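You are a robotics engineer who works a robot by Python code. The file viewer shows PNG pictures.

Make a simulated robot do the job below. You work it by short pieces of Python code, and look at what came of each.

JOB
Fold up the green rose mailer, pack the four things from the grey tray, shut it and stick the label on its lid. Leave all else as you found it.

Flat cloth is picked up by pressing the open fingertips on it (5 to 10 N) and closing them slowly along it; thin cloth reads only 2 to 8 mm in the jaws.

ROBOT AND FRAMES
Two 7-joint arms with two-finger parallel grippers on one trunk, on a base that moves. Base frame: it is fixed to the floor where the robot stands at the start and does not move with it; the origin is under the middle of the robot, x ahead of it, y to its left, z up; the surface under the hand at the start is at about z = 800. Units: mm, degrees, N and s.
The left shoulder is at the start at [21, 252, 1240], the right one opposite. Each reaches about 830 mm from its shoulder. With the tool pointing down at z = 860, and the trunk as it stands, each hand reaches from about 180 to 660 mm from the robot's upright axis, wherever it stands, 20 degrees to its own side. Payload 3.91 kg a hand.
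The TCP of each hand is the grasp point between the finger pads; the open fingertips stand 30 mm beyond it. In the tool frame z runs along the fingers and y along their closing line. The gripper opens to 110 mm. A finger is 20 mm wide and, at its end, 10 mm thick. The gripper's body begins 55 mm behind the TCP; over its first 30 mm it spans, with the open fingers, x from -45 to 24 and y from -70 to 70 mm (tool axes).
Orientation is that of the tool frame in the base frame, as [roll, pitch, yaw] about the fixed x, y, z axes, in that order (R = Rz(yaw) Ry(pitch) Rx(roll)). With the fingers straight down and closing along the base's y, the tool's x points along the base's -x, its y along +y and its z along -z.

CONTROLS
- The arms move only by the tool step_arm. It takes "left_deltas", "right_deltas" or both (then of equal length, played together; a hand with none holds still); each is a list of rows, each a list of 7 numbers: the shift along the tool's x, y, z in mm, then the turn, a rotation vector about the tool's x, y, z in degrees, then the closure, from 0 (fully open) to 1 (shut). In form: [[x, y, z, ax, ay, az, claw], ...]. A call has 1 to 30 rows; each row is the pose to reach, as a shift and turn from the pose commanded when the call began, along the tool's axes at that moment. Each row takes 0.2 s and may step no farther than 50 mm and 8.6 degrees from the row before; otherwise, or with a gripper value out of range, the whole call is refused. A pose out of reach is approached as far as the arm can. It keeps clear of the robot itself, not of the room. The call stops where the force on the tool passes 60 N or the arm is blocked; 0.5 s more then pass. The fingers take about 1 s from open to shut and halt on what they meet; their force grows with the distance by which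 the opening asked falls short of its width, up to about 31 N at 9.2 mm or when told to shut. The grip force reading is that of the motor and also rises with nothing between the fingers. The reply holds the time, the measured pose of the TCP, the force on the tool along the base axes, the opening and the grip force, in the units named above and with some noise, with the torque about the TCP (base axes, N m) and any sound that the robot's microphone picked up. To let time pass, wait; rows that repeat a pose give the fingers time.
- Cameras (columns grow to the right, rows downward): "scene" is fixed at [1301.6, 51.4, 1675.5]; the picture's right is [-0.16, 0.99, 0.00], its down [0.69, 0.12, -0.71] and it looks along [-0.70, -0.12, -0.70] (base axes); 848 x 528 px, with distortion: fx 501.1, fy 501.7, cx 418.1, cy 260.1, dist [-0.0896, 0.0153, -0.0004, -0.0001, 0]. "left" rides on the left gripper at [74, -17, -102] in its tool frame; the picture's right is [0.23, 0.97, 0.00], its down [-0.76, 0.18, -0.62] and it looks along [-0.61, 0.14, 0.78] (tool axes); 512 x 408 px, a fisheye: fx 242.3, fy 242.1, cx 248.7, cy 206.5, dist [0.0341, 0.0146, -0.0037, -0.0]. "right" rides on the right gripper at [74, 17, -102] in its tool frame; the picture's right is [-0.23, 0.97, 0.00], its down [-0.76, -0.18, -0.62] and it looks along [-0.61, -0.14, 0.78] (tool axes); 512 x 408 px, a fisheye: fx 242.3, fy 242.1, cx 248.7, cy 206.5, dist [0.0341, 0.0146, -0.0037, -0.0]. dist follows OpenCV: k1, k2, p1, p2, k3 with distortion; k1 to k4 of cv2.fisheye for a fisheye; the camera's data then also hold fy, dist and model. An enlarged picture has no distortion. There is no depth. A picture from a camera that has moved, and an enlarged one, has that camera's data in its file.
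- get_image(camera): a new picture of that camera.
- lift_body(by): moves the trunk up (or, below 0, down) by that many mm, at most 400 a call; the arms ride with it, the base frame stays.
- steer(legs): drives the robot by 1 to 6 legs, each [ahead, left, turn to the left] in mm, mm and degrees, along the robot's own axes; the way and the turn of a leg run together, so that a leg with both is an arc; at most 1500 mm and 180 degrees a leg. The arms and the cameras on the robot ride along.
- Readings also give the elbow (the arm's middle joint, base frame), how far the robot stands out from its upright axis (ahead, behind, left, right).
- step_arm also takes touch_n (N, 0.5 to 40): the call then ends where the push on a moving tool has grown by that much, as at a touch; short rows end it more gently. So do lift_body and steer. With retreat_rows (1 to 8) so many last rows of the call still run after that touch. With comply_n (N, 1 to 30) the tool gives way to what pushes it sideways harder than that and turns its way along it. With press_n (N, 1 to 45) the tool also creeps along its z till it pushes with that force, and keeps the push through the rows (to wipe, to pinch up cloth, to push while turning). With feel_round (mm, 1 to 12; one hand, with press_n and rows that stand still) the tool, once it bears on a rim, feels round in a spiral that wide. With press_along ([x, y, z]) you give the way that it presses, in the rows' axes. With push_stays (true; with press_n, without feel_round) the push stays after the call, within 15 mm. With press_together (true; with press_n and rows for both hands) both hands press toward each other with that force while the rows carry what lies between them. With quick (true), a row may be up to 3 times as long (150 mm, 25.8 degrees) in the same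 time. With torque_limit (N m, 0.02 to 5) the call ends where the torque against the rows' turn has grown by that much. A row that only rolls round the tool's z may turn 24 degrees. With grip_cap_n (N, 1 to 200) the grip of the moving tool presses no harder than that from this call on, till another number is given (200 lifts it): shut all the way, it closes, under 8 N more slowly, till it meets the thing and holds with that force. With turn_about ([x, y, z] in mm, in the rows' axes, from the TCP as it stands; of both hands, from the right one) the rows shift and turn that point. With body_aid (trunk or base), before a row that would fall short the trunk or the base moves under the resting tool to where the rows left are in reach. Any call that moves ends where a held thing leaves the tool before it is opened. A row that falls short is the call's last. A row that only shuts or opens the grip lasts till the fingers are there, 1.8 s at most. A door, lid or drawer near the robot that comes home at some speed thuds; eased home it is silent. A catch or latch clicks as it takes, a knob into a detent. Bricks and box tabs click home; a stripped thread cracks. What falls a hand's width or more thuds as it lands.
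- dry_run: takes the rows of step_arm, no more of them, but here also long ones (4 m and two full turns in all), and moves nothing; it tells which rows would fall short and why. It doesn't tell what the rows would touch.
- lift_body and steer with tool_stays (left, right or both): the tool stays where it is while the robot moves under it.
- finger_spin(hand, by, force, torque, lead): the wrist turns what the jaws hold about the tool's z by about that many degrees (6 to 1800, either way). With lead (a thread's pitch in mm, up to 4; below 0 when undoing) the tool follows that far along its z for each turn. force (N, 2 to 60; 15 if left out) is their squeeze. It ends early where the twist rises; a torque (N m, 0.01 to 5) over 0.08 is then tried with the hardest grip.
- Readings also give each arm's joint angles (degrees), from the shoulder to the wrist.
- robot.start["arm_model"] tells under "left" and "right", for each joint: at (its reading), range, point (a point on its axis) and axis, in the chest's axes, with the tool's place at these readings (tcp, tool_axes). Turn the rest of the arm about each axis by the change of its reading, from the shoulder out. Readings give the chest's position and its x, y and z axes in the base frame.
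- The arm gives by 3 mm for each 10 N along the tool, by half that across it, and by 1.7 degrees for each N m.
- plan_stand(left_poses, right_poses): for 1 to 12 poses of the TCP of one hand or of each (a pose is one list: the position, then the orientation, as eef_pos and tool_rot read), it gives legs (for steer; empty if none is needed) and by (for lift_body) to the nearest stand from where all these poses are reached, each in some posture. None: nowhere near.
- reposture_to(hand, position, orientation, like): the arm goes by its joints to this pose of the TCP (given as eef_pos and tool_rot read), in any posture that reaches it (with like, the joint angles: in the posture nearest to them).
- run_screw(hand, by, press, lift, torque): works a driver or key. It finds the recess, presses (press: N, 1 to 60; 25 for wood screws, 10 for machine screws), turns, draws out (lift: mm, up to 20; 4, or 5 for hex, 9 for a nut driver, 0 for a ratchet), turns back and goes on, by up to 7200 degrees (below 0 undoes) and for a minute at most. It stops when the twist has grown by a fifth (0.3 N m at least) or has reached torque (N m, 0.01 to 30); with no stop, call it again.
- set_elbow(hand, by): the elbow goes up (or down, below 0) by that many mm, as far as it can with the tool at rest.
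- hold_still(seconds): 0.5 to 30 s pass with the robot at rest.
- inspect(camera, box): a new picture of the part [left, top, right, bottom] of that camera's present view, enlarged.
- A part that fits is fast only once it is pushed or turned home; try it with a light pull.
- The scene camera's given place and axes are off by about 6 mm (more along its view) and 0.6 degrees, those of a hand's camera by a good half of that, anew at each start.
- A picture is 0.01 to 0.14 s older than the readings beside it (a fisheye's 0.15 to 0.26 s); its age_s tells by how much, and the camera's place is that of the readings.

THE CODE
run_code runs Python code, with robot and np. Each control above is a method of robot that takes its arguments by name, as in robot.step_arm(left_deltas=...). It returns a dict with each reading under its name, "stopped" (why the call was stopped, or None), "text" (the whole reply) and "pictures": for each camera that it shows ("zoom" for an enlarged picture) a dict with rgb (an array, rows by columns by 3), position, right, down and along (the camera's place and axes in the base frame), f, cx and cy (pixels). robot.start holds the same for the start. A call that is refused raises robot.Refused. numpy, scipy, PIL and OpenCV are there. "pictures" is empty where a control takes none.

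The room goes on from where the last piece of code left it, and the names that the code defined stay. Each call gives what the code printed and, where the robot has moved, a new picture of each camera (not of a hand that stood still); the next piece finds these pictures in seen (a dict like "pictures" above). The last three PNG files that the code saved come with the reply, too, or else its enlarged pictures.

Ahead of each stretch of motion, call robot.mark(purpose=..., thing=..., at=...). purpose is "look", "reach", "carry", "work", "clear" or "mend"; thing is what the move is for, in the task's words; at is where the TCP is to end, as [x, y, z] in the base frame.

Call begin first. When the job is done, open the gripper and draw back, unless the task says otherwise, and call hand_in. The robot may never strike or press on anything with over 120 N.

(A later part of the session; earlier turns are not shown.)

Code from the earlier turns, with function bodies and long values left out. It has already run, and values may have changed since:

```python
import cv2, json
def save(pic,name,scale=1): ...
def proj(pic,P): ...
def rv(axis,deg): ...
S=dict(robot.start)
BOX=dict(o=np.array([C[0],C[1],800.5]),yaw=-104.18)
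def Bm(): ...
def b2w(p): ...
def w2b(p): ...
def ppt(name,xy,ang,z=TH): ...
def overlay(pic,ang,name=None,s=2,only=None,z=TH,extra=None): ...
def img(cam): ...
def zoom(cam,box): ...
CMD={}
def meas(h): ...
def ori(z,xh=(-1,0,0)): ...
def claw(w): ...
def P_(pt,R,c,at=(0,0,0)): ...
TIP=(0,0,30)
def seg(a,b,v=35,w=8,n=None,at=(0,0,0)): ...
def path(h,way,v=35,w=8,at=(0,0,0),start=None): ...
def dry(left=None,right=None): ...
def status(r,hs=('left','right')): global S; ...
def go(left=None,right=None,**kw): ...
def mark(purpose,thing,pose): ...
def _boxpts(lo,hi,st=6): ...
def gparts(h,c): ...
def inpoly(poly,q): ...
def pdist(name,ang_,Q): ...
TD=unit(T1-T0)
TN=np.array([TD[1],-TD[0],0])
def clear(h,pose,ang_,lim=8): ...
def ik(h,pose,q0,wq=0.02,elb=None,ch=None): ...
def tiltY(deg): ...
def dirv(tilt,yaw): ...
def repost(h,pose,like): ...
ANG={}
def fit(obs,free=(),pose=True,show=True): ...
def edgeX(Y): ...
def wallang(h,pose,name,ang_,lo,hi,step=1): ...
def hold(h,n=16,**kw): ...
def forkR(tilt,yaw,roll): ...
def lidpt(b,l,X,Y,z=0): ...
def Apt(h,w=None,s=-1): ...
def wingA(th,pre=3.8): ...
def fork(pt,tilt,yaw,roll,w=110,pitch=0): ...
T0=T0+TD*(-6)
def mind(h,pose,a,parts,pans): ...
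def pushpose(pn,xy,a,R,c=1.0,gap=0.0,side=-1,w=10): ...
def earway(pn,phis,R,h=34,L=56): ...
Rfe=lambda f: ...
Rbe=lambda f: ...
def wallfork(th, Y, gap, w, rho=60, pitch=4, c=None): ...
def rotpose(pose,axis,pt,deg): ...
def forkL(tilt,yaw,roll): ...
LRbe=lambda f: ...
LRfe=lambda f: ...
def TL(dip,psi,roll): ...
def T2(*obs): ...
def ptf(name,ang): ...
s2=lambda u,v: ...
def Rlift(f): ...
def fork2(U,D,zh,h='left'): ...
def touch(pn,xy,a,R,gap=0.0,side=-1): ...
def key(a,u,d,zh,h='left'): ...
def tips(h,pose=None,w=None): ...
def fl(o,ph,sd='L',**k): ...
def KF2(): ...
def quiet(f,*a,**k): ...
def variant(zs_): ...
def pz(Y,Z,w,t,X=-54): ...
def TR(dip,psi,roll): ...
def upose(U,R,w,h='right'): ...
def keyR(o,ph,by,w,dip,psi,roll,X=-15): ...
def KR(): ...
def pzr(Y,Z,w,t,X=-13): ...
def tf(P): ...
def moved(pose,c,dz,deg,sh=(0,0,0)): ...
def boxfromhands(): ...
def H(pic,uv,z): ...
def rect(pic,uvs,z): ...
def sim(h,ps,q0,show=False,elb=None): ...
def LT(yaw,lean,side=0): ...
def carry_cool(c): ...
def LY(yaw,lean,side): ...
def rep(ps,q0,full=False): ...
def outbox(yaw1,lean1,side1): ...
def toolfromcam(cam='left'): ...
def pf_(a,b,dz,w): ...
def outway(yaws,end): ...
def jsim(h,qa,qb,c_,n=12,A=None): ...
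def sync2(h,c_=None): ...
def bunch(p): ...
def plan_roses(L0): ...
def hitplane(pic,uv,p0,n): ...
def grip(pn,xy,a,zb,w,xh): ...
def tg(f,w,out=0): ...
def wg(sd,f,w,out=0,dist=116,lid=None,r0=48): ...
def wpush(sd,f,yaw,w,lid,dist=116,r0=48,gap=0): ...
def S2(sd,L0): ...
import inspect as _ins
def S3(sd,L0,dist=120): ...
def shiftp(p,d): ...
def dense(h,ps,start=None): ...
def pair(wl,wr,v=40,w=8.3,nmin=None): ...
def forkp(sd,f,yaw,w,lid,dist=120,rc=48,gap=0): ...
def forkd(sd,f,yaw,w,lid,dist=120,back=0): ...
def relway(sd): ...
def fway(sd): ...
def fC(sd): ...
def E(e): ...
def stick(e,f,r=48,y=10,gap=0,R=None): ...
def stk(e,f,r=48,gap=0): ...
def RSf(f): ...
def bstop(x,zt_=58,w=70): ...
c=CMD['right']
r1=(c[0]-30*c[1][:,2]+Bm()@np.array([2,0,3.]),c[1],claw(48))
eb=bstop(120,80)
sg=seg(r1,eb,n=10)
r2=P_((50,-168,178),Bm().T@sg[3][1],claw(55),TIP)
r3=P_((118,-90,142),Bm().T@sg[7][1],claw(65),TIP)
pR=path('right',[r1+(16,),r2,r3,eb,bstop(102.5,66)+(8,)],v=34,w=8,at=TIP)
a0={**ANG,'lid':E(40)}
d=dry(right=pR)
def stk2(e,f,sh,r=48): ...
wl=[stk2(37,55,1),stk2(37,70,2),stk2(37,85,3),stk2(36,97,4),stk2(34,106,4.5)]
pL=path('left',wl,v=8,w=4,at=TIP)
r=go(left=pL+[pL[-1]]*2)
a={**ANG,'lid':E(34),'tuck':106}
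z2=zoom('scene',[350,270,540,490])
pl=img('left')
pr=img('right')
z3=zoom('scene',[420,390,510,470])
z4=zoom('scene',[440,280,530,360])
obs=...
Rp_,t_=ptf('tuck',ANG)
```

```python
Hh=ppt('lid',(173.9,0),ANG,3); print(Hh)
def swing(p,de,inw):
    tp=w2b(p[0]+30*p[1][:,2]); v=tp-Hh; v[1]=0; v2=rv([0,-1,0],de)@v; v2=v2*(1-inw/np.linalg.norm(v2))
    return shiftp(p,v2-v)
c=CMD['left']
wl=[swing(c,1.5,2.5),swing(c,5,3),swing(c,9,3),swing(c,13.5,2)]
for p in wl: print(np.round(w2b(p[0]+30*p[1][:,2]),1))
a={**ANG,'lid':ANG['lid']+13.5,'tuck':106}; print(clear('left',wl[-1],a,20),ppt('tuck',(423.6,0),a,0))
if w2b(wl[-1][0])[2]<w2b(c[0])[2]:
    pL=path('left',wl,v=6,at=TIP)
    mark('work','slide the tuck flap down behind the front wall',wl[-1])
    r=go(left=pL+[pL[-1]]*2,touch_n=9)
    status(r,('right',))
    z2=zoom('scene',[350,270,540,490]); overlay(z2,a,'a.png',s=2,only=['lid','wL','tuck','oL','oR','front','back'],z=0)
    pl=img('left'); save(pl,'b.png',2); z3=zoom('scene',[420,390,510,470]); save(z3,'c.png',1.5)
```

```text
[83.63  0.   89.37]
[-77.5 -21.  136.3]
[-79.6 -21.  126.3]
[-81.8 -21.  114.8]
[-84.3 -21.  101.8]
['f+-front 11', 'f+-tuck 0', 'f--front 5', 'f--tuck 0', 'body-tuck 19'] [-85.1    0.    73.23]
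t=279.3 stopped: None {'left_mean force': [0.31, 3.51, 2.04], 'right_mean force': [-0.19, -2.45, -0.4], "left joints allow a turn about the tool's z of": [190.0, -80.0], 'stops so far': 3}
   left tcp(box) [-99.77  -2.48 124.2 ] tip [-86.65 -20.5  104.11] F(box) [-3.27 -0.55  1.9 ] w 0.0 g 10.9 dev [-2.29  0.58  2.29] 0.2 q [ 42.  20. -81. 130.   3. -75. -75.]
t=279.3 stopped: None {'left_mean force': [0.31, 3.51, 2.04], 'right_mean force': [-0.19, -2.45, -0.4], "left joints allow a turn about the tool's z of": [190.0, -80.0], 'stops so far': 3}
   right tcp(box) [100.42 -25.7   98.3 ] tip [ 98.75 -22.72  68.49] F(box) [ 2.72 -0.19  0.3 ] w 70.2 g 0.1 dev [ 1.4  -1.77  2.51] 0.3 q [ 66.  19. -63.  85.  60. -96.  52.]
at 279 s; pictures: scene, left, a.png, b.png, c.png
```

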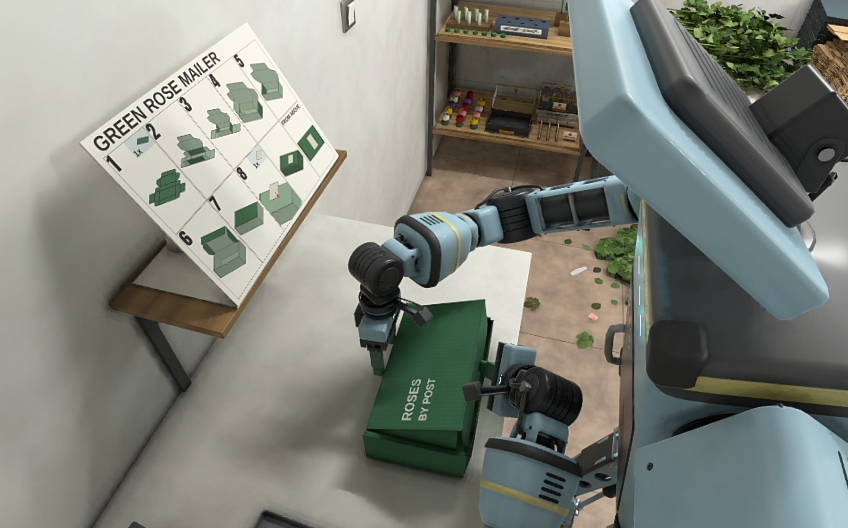

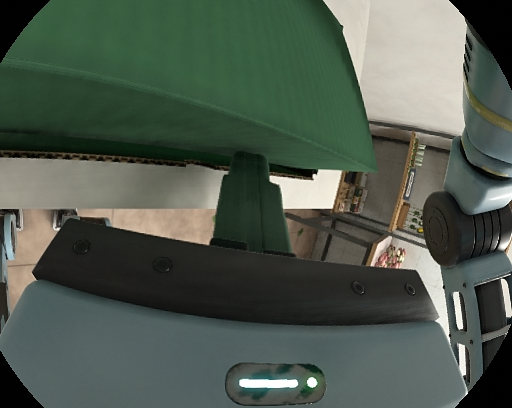

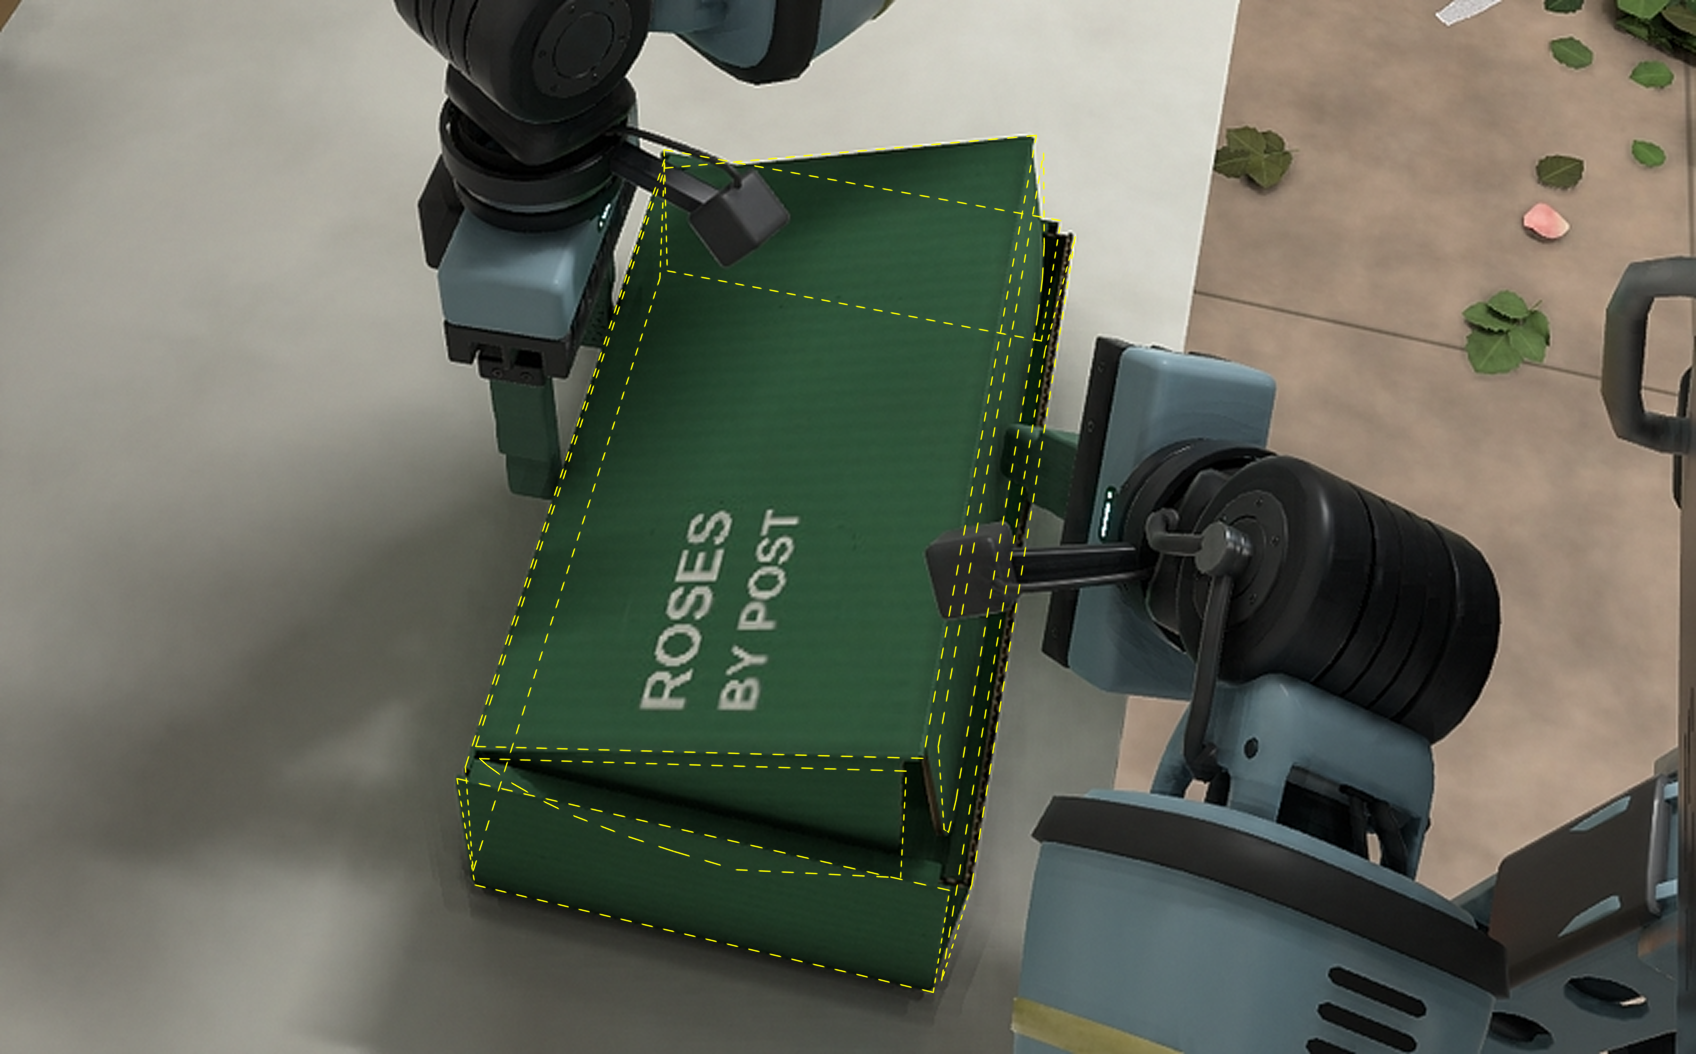

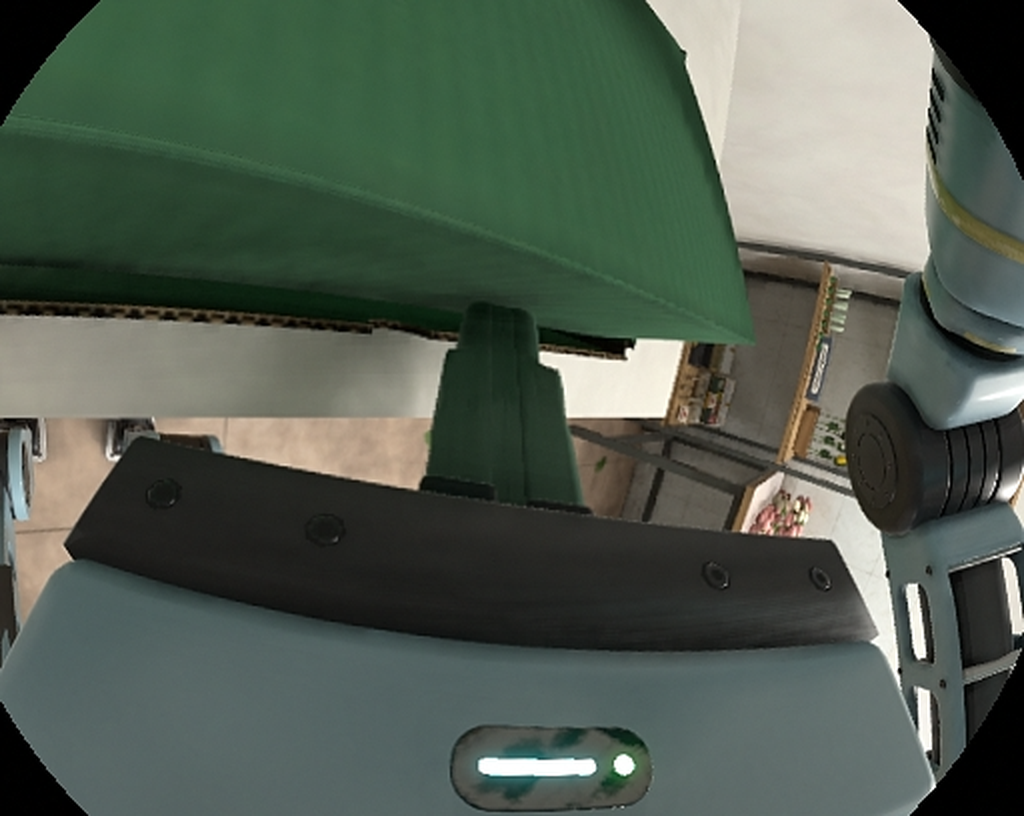

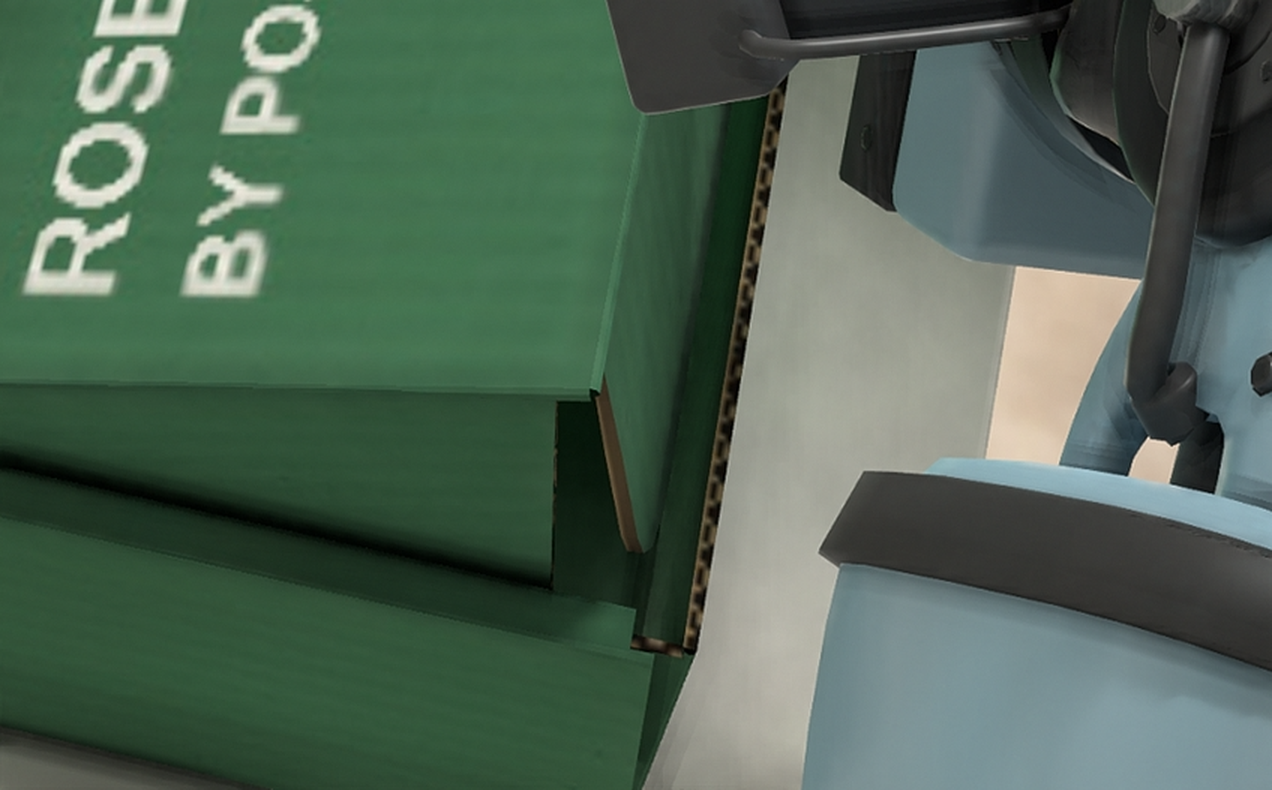

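```python
ANG.update(lid=ANG['lid']+13.5,tuck=106)
e1=180-ANG['back']-ANG['lid']; print(e1)
YP=-48
def lidp(e,gap=0,dist=122,w=70,dx=3):
    a={**ANG,'lid':E(e)}; R=ori((-np.sin(np.radians(max(e,0)*0.6)),0.0,-1),(-1,0,0))
    return shiftp(pushpose('lid',(173.9+dist,YP),a,R,claw(w),gap=gap,w=w/2+10),(dx,0,0)),a
c=CMD['right']; pt=lidp(e1,0.5)[0]; sg=seg(c,pt,n=10)
way=[shiftp(c,(7,0,8))+(8,),P_((104,-26,108),Bm().T@sg[2][1],c[2],TIP),P_((55,-36,135),Bm().T@sg[6][1],c[2],TIP),lidp(e1,10)[0],pt+(5,)]
pR=path('right',way,v=28,at=TIP)
for p in pR: print(np.round(w2b(p[0]+30*p[1][:,2])),clear('right',p,ANG,12))
def hh(pl_,pr_):
    A=np.vstack([pl_[0]+q@pl_[1].T for q in gparts('left',pl_[2]).values()]); B=np.vstack([pr_[0]+q@pr_[1].T for q in gparts('right',pr_[2]).values()])
    from scipy.spatial import cKDTree
    return cKDTree(A).query(B)[0].min()
print('hand-hand',hh(CMD['left'],pt))
d=dry(right=pR)
if 'every row' in d['text'] and hh(CMD['left'],pt)>20:
    mark('reach','top of the mailer lid',pt)
    r=go(right=pR); status(r,('left',))
    z2=zoom('scene',[350,270,540,490]); overlay(z2,ANG,'a.png',s=2,only=['lid','wL','tuck','oL','oR','front','back'],z=0)
    pl=img('left'); save(pl,'b.png',2)
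```

```text
21.796524355218438
[101. -21.  70.] ['f+-back 3', 'f+-lid 7', 'f--back 3', 'f--lid 7']
[104. -21.  74.] ['f+-back 7', 'f+-lid 10', 'f--back 7', 'f--lid 11']
[104. -23.  91.] ['f+-back 9', 'f+-lid 10', 'f--back 7', 'f--lid 10']
[104. -26. 108.] []
[ 88. -29. 117.] []
[ 71. -33. 126.] []
[ 55. -36. 135.] []
[ 30. -40. 139.] []
[  4. -44. 144.] []
[-21. -48. 148.] ['f+-lid 11', 'f--lid 11']
[-23. -48. 144.] ['f+-lid 6', 'f--lid 6']
[-25. -48. 139.] ['f+-lid 2', 'f--lid 2']
hand-hand 51.277553459540485
DRY: every row is in reach
t=282.0 stopped: None {"right joints allow a turn about the tool's z of": [100.0, -240.0], 'stops so far': 3}
   right tcp(box) [-18.37 -49.74 169.2 ] tip [-24.97 -49.81 139.93] F(box) [-0.97 -0.48 -0.9 ] w 70.2 g 0.1 dev [-0.23 -1.74  0.57] 0.2 q [  80.   31.  -79.  111.   84. -100.   75.]
t=282.0 stopped: None {"right joints allow a turn about the tool's z of": [100.0, -240.0], 'stops so far': 3}
   left tcp(box) [-98.75  -2.7  123.7 ] tip [-85.6  -20.7  103.61] F(box) [-0.21  0.08 -0.1 ] w 0.0 g 11.2 dev [-1.27  0.36  1.79] 0.1 q [ 42.  20. -81. 130.   3. -75. -75.]
at 282 s; pictures: scene, right, a.png, b.png
```

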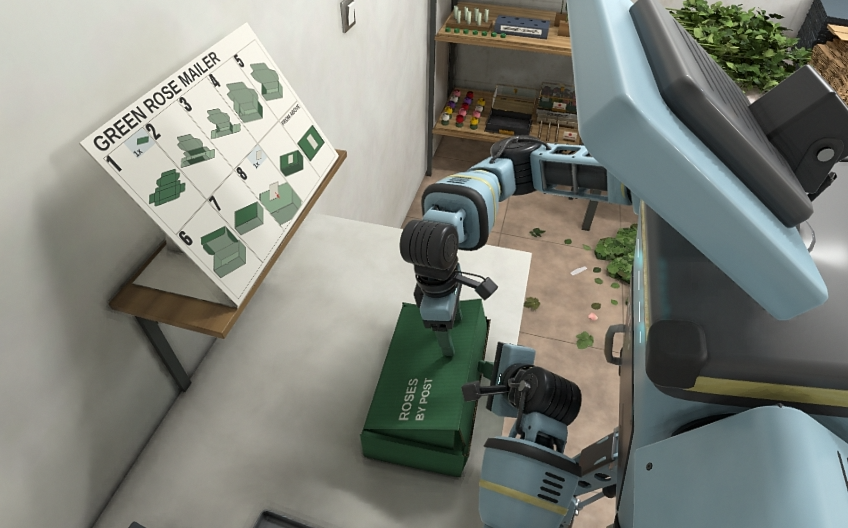

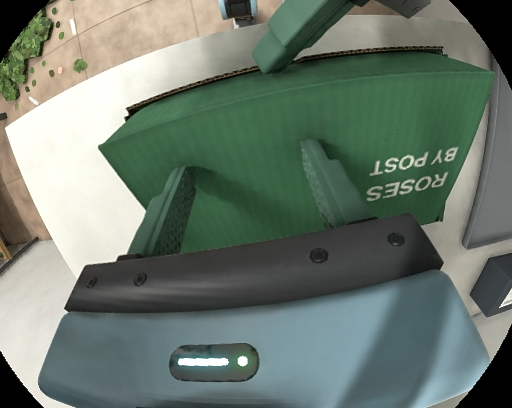

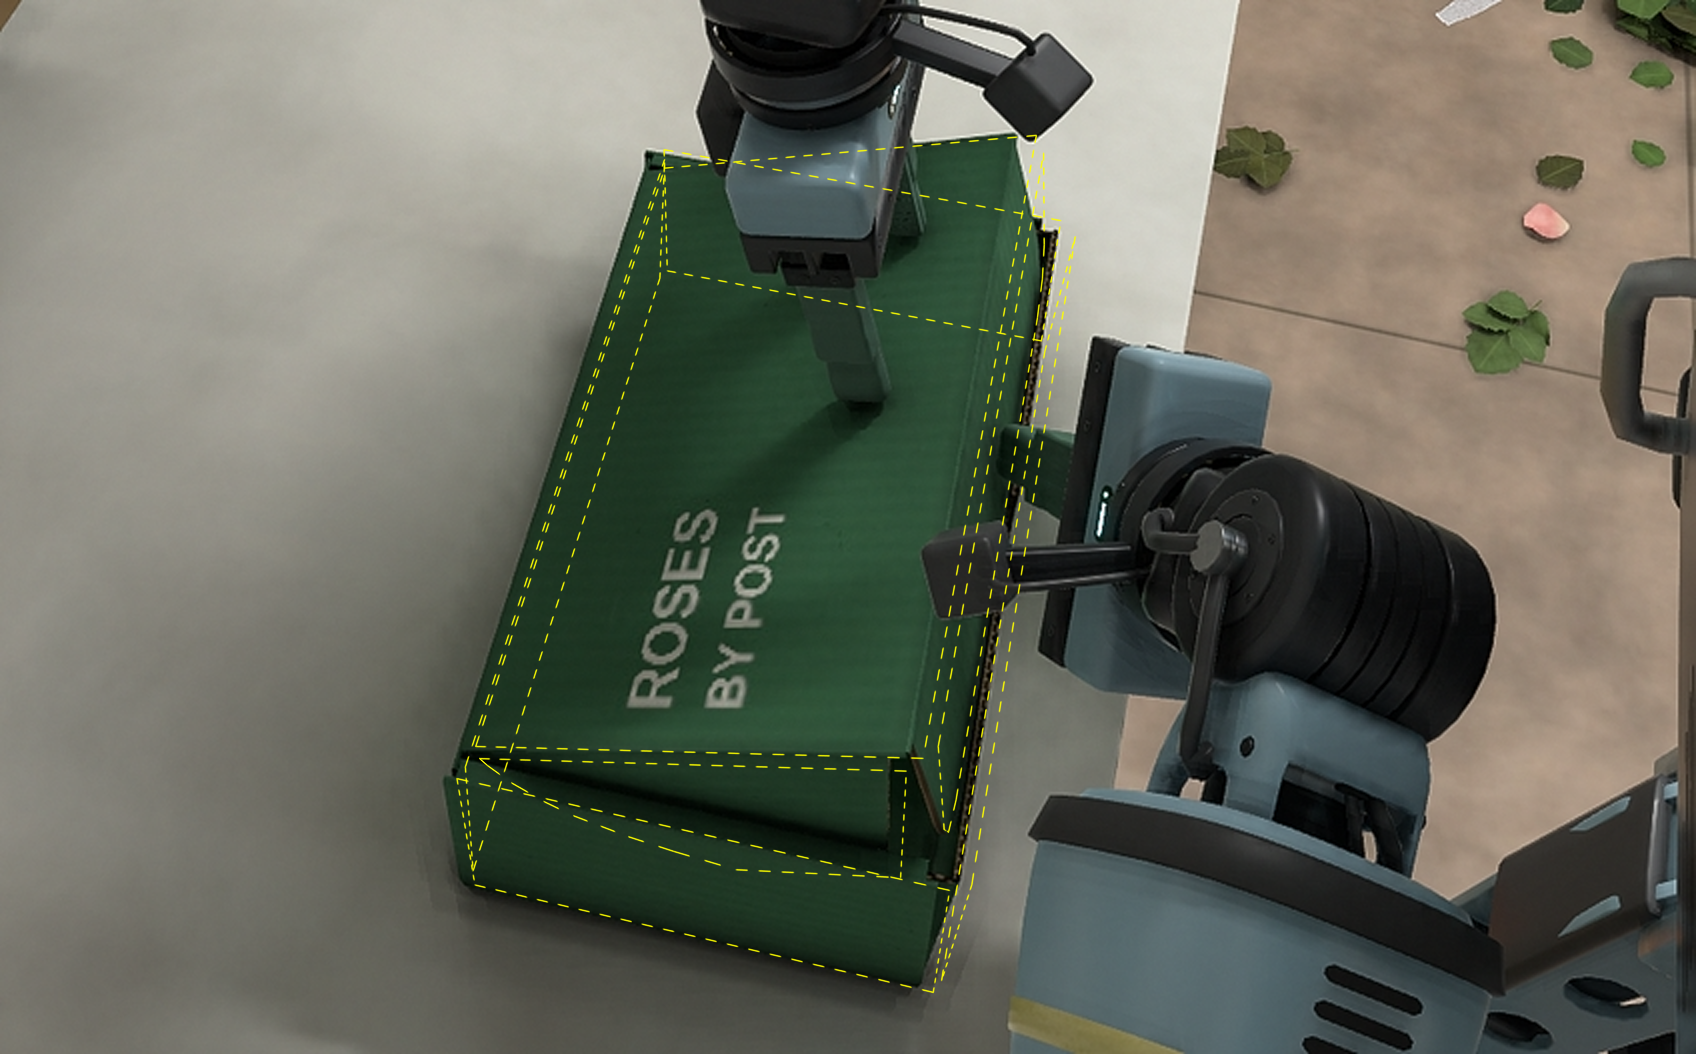

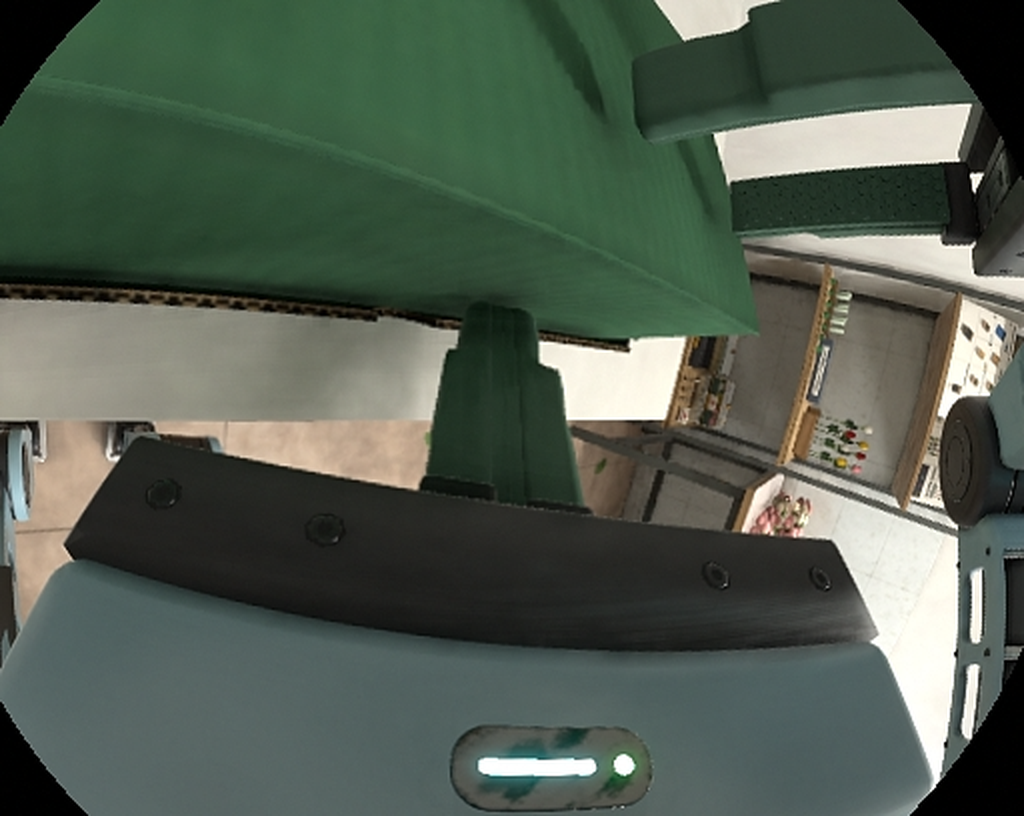

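```python
obs=[(z2,'front',(-171,144.5),s2(955,880),1.5),(z2,'front',(-171,-144.5),s2(1054,231),1.5),(z2,'oL',(-87.7,146.5),s2(919,987),0),(z2,'oL',(87.7,233),s2(444,777),0),(z2,'oR',(87.7,-233),s2(647,151),0),
(z2,'lid',(342,137.5),s2(908,757),0),(z2,'lid',(342,-137.5),s2(1015,134),0),(z2,'lid',(173.2,137.5),s2(461,750),0)]
ANG['tuck']=100
fit(obs,free=('lid','front','back')); print(ANG,BOX,180-ANG['back']-ANG['lid'])
zs=zoom('scene',[250,110,340,230]); save(zs,'a.png',2)
zs2=zoom('scene',[255,170,305,230]); save(zs2,'b.png',1.5)
Ro=rv([0,0,1],-95.9); oo=np.array([790.5,20,800.3])
LABW=np.array([oo+Ro@np.array([x,y,74.]) for x,y in ((276,492),(395,476),(386,398),(266,413))])
print(np.round(w2b(LABW),1))
```

```text
shift [6.15 0.77] dyaw 0.64 {'lid': np.float64(66.6), 'front': np.float64(86.5), 'back': np.float64(92.0)} res mm [0.2  0.33 0.96 1.18 1.07 0.18 0.64 1.14]
{'front': np.float64(86.5177143286265), 'feR': 90, 'feL': 90, 'wR': 90, 'back': np.float64(92.04297731524203), 'lid': np.float64(66.64778409238153), 'pitch': 0, 'beR': 90, 'beL': 90, 'roll': 0, 'dz': 0, 'oL': 90, 'oR': 90, 'sL': 90, 'iL': 90, 'sR': 90, 'iR': 90, 'wL': 90, 'tuck': 100} {'o': array([787.27,   2.14, 800.3 ]), 'yaw': np.float64(-93.79122992297503)} 21.309238592376445
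[[275.9 483.6  74. ]
 [394.2 463.2  74. ]
 [382.4 385.6  74. ]
 [263.  405.   74. ]]
at 282 s; pictures: a.png, b.png
```

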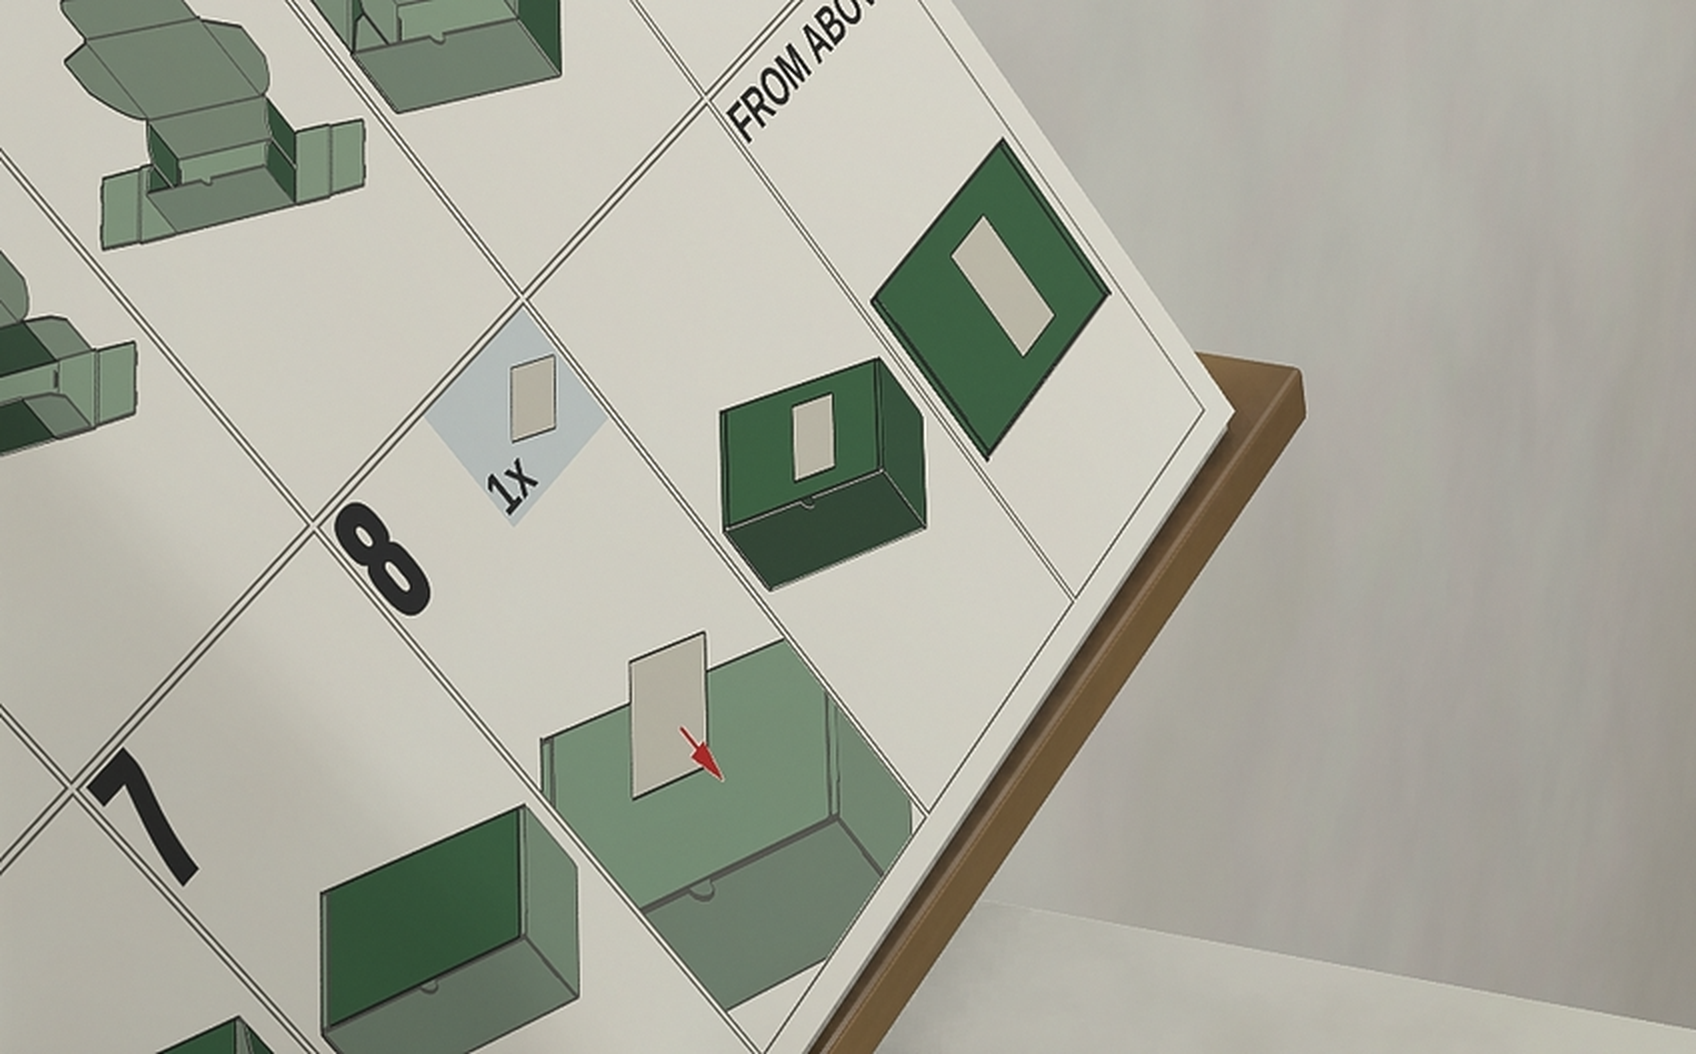

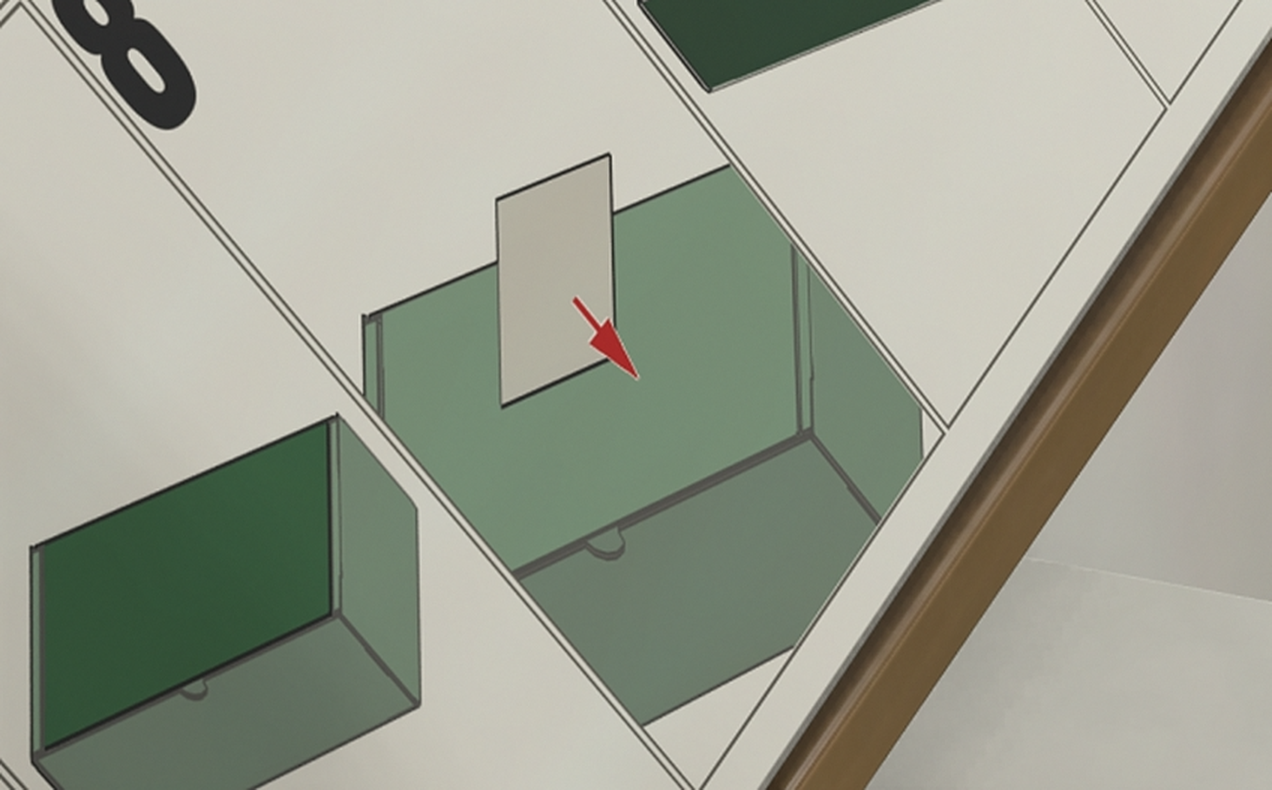

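```python
src=np.float32([(871,301),(1003,139),(1110,292),(987,460)]); dst=np.float32([(90.5,150),(90.5,-150),(-90.5,-150),(-90.5,150)])
Hm=cv2.getPerspectiveTransform(src,dst)
q=cv2.perspectiveTransform(np.float32([[(950,256),(984,214),(1055,315),(1023,356)]]),Hm)[0]; print(np.round(q,1),q.mean(0))
# where is the logo on the lid
Rl,tl=ptf('lid',ANG); 
for uv in [(628,708),(680,508),(745,708),(787,508)]:
    P=w2b(hitplane(z2,s2(*uv),b2w(tl+Rl@np.array([250,0,0])),Bm()@Rl[:,2])); print(np.round((P-tl)@Rl-np.array([173.9,0,0]),1))
ps=img('scene'); print(proj(ps,LABW))
print('table edge d at box origin',(BOX['o']-T0)@TN,(BOX['o']-T0)@TD, TD@Bm(),TN@Bm())
print('label a,d',[(round((p-T0)@TD),round((p-T0)@TN)) for p in LABW])
```

```text
[[ 59.   19.8]
 [ 58.7 -58.6]
 [-59.  -57.9]
 [-57.9  18.1]] [  0.19 -19.64]
[ 710.1 -960.2    0. ]
[ 750.8 -965.2    0. ]
[ 715.5 -946.5    0. ]
[ 756.8 -951.1    0. ]
[[159.74 628.39]
 [ 95.9  587.32]
 [132.17 535.74]
 [195.12 571.35]]
table edge d at box origin 152.54615099429753 469.1695806124904 [0.05 1.   0.  ] [ 1.   -0.05  0.  ]
label a,d [(965, 405), (950, 525), (872, 516), (886, 396)]
at 282 s; pictures: none, as the robot has not moved
```

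```python
def RLab(yaw,pitch,roll=0): return rv([0,0,1],yaw)@rv([0,1,0],pitch)@rv([1,0,0],roll)@ori((1,0,0),(0,1,0))
LB=w2b(LABW); LF=(LB[0]+LB[3])/2; LY_=np.degrees(np.arctan2(*((LB[1]+LB[2]-LB[0]-LB[3])[[1,0]]))); print(LF,LY_)
Rg=RLab(LY_,18)
pre=P_(LF-Rg[:,2]*45,Rg,claw(30),TIP)
c=CMD['left']; l1=shiftp(c,(-14,12,12)); sgl=seg(l1,pre,n=10)
way=[l1+(10,),P_((-105,90,150),Bm().T@sgl[1][1],claw(5),TIP),P_((-40,230,160),Bm().T@sgl[4][1],claw(15),TIP),P_((110,400,135),Bm().T@sgl[8][1],claw(25),TIP),pre]
pL=path('left',way,v=38,at=TIP); o2=sim('left',pL,S['left_joint angles'])
for p,(q,e) in zip(pL,o2): print(np.round(w2b(p[0]+30*p[1][:,2])),np.round(q).astype(int),np.round(e).astype(int),clear('left',p,ANG,25))
d=dry(left=pL)
for yaw,pitch in ((0,10),(0,25),(-30,10),(-45,10)):
    pp=P_((-45,-20 if yaw==0 else 5,110),RLab(yaw,pitch),1.0,TIP); print(yaw,pitch); d=dry(left=[l1,shiftp(pp,(0,60,60)),pp])
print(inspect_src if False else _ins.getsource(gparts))
```

```text
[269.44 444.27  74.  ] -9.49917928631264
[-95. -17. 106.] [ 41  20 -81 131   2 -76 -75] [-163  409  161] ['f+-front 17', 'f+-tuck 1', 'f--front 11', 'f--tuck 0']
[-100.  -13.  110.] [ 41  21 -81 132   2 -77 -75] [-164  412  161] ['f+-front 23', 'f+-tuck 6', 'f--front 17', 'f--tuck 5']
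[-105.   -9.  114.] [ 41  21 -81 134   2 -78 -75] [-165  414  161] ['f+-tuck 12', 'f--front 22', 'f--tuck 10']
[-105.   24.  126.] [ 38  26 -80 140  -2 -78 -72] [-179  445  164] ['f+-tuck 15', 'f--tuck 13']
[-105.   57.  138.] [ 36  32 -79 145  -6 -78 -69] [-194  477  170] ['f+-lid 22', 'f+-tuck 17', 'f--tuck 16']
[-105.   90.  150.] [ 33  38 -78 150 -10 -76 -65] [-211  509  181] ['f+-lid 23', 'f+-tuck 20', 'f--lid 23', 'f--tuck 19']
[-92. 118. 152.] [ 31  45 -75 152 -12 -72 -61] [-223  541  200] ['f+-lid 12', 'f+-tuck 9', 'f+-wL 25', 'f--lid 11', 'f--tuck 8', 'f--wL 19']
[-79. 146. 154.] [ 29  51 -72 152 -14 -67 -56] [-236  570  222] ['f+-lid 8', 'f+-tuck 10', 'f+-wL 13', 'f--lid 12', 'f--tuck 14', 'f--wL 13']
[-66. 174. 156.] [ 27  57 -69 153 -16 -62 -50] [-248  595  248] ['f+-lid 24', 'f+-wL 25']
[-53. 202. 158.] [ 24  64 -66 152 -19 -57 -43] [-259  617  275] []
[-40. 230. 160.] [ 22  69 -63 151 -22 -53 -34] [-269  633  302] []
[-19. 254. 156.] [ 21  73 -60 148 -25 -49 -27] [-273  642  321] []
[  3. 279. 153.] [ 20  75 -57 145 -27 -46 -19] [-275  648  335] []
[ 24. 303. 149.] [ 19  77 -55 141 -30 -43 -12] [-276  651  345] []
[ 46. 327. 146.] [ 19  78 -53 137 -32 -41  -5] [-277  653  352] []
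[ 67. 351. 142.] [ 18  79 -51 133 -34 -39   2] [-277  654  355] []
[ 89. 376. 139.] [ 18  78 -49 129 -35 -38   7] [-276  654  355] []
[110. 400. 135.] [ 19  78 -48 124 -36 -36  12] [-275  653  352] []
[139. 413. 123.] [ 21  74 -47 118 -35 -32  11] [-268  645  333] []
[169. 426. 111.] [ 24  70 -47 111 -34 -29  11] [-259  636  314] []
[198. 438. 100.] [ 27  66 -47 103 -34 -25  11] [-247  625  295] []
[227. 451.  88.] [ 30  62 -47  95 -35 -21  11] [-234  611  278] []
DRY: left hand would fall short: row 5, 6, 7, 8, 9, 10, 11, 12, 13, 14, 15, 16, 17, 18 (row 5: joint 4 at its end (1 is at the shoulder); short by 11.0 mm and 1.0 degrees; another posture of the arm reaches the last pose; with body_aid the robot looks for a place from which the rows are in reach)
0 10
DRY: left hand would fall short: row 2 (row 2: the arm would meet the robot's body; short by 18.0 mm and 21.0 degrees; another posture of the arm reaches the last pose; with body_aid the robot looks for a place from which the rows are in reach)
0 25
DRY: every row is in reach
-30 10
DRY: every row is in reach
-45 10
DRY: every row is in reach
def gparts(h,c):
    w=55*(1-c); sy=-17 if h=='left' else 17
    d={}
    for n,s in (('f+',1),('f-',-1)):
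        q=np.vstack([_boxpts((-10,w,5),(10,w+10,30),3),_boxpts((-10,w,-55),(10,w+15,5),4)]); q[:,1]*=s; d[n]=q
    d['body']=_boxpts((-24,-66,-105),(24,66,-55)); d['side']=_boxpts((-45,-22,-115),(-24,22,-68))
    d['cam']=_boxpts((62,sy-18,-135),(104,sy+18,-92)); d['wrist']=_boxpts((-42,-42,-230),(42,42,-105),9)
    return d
at 282 s; pictures: scene
```

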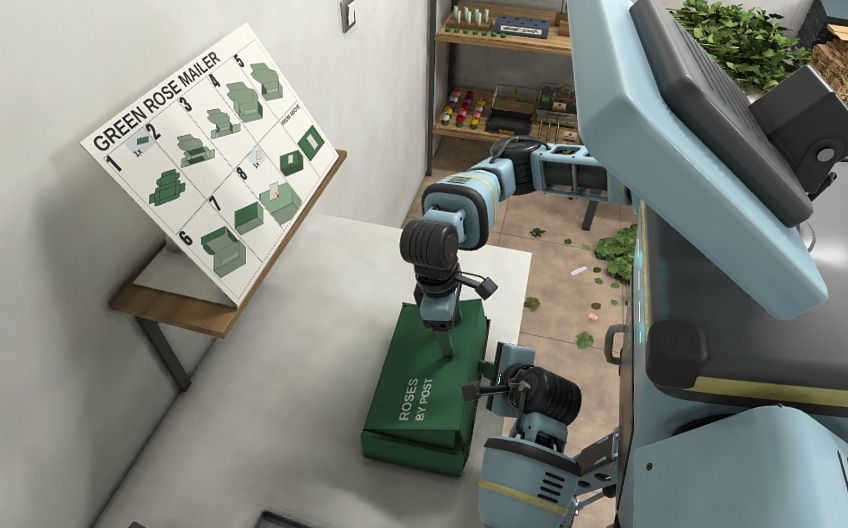

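```python
e1=180-ANG['back']-ANG['lid']
wr=[lidp(e_,0,dx=0)[0] for e_ in (e1-2,15,10,5,1,-1.5)]
pR=path('right',wr,v=5,at=TIP)
c=CMD['left']; l1=shiftp(c,(-11,0,8))
pL=seg(c,l1,n=3); pL=pL+[l1]*(len(pR)-3)
for p in wr: print(np.round(w2b(p[0]+30*p[1][:,2]),1),round(hh(l1,p)))
d=dry(left=pL,right=pR)
if 'every row' in d['text']:
    mark('work','press the mailer lid shut',wr[-1])
    r=go(left=pL,right=pR,touch_n=12)
    a={**ANG,'lid':E(-1),'tuck':92}
    z2=zoom('scene',[350,270,540,490]); overlay(z2,a,'a.png',s=2,only=['lid','oL','oR','front','back'],z=0)
    pl=img('left'); save(pl,'b.png',2); pr=img('right'); save(pr,'c.png',2)
```

```text
[-29.4 -48.  133.9] 47
[-32.5 -48.  124.9] 33
[-35.2 -48.  114.2] 19
[-36.9 -48.  103.3] 8
[-37.6 -48.   94.6] 2
[-37.7 -48.   89.4] 1
DRY: every row is in reach
t=285.1 stopped: None {"left joints allow a turn about the tool's z of": [190.0, -70.0], "right joints allow a turn about the tool's z of": [100.0, -260.0], 'stops so far': 3}
   left tcp(box) [-116.48   -3.48  131.1 ] tip [-103.54  -21.61  111.01] F(box) [ 0.88  0.26 -0.6 ] w 0.0 g 11.2 dev [-1.81 -0.79  1.19] 0.1 q [ 41.  19. -81. 132.   2. -78. -75.]
   right tcp(box) [-38.57 -46.42 121.3 ] tip [-38.73 -46.37  91.3 ] F(box) [-0.64  2.16  2.8 ] w 69.8 g 0.0 dev [-0.85  1.58  1.86] 0.4 q [ 75.  34. -84. 119.  66. -93.  79.]
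at 285 s; pictures: scene, right, left, a.png, b.png, c.png
```

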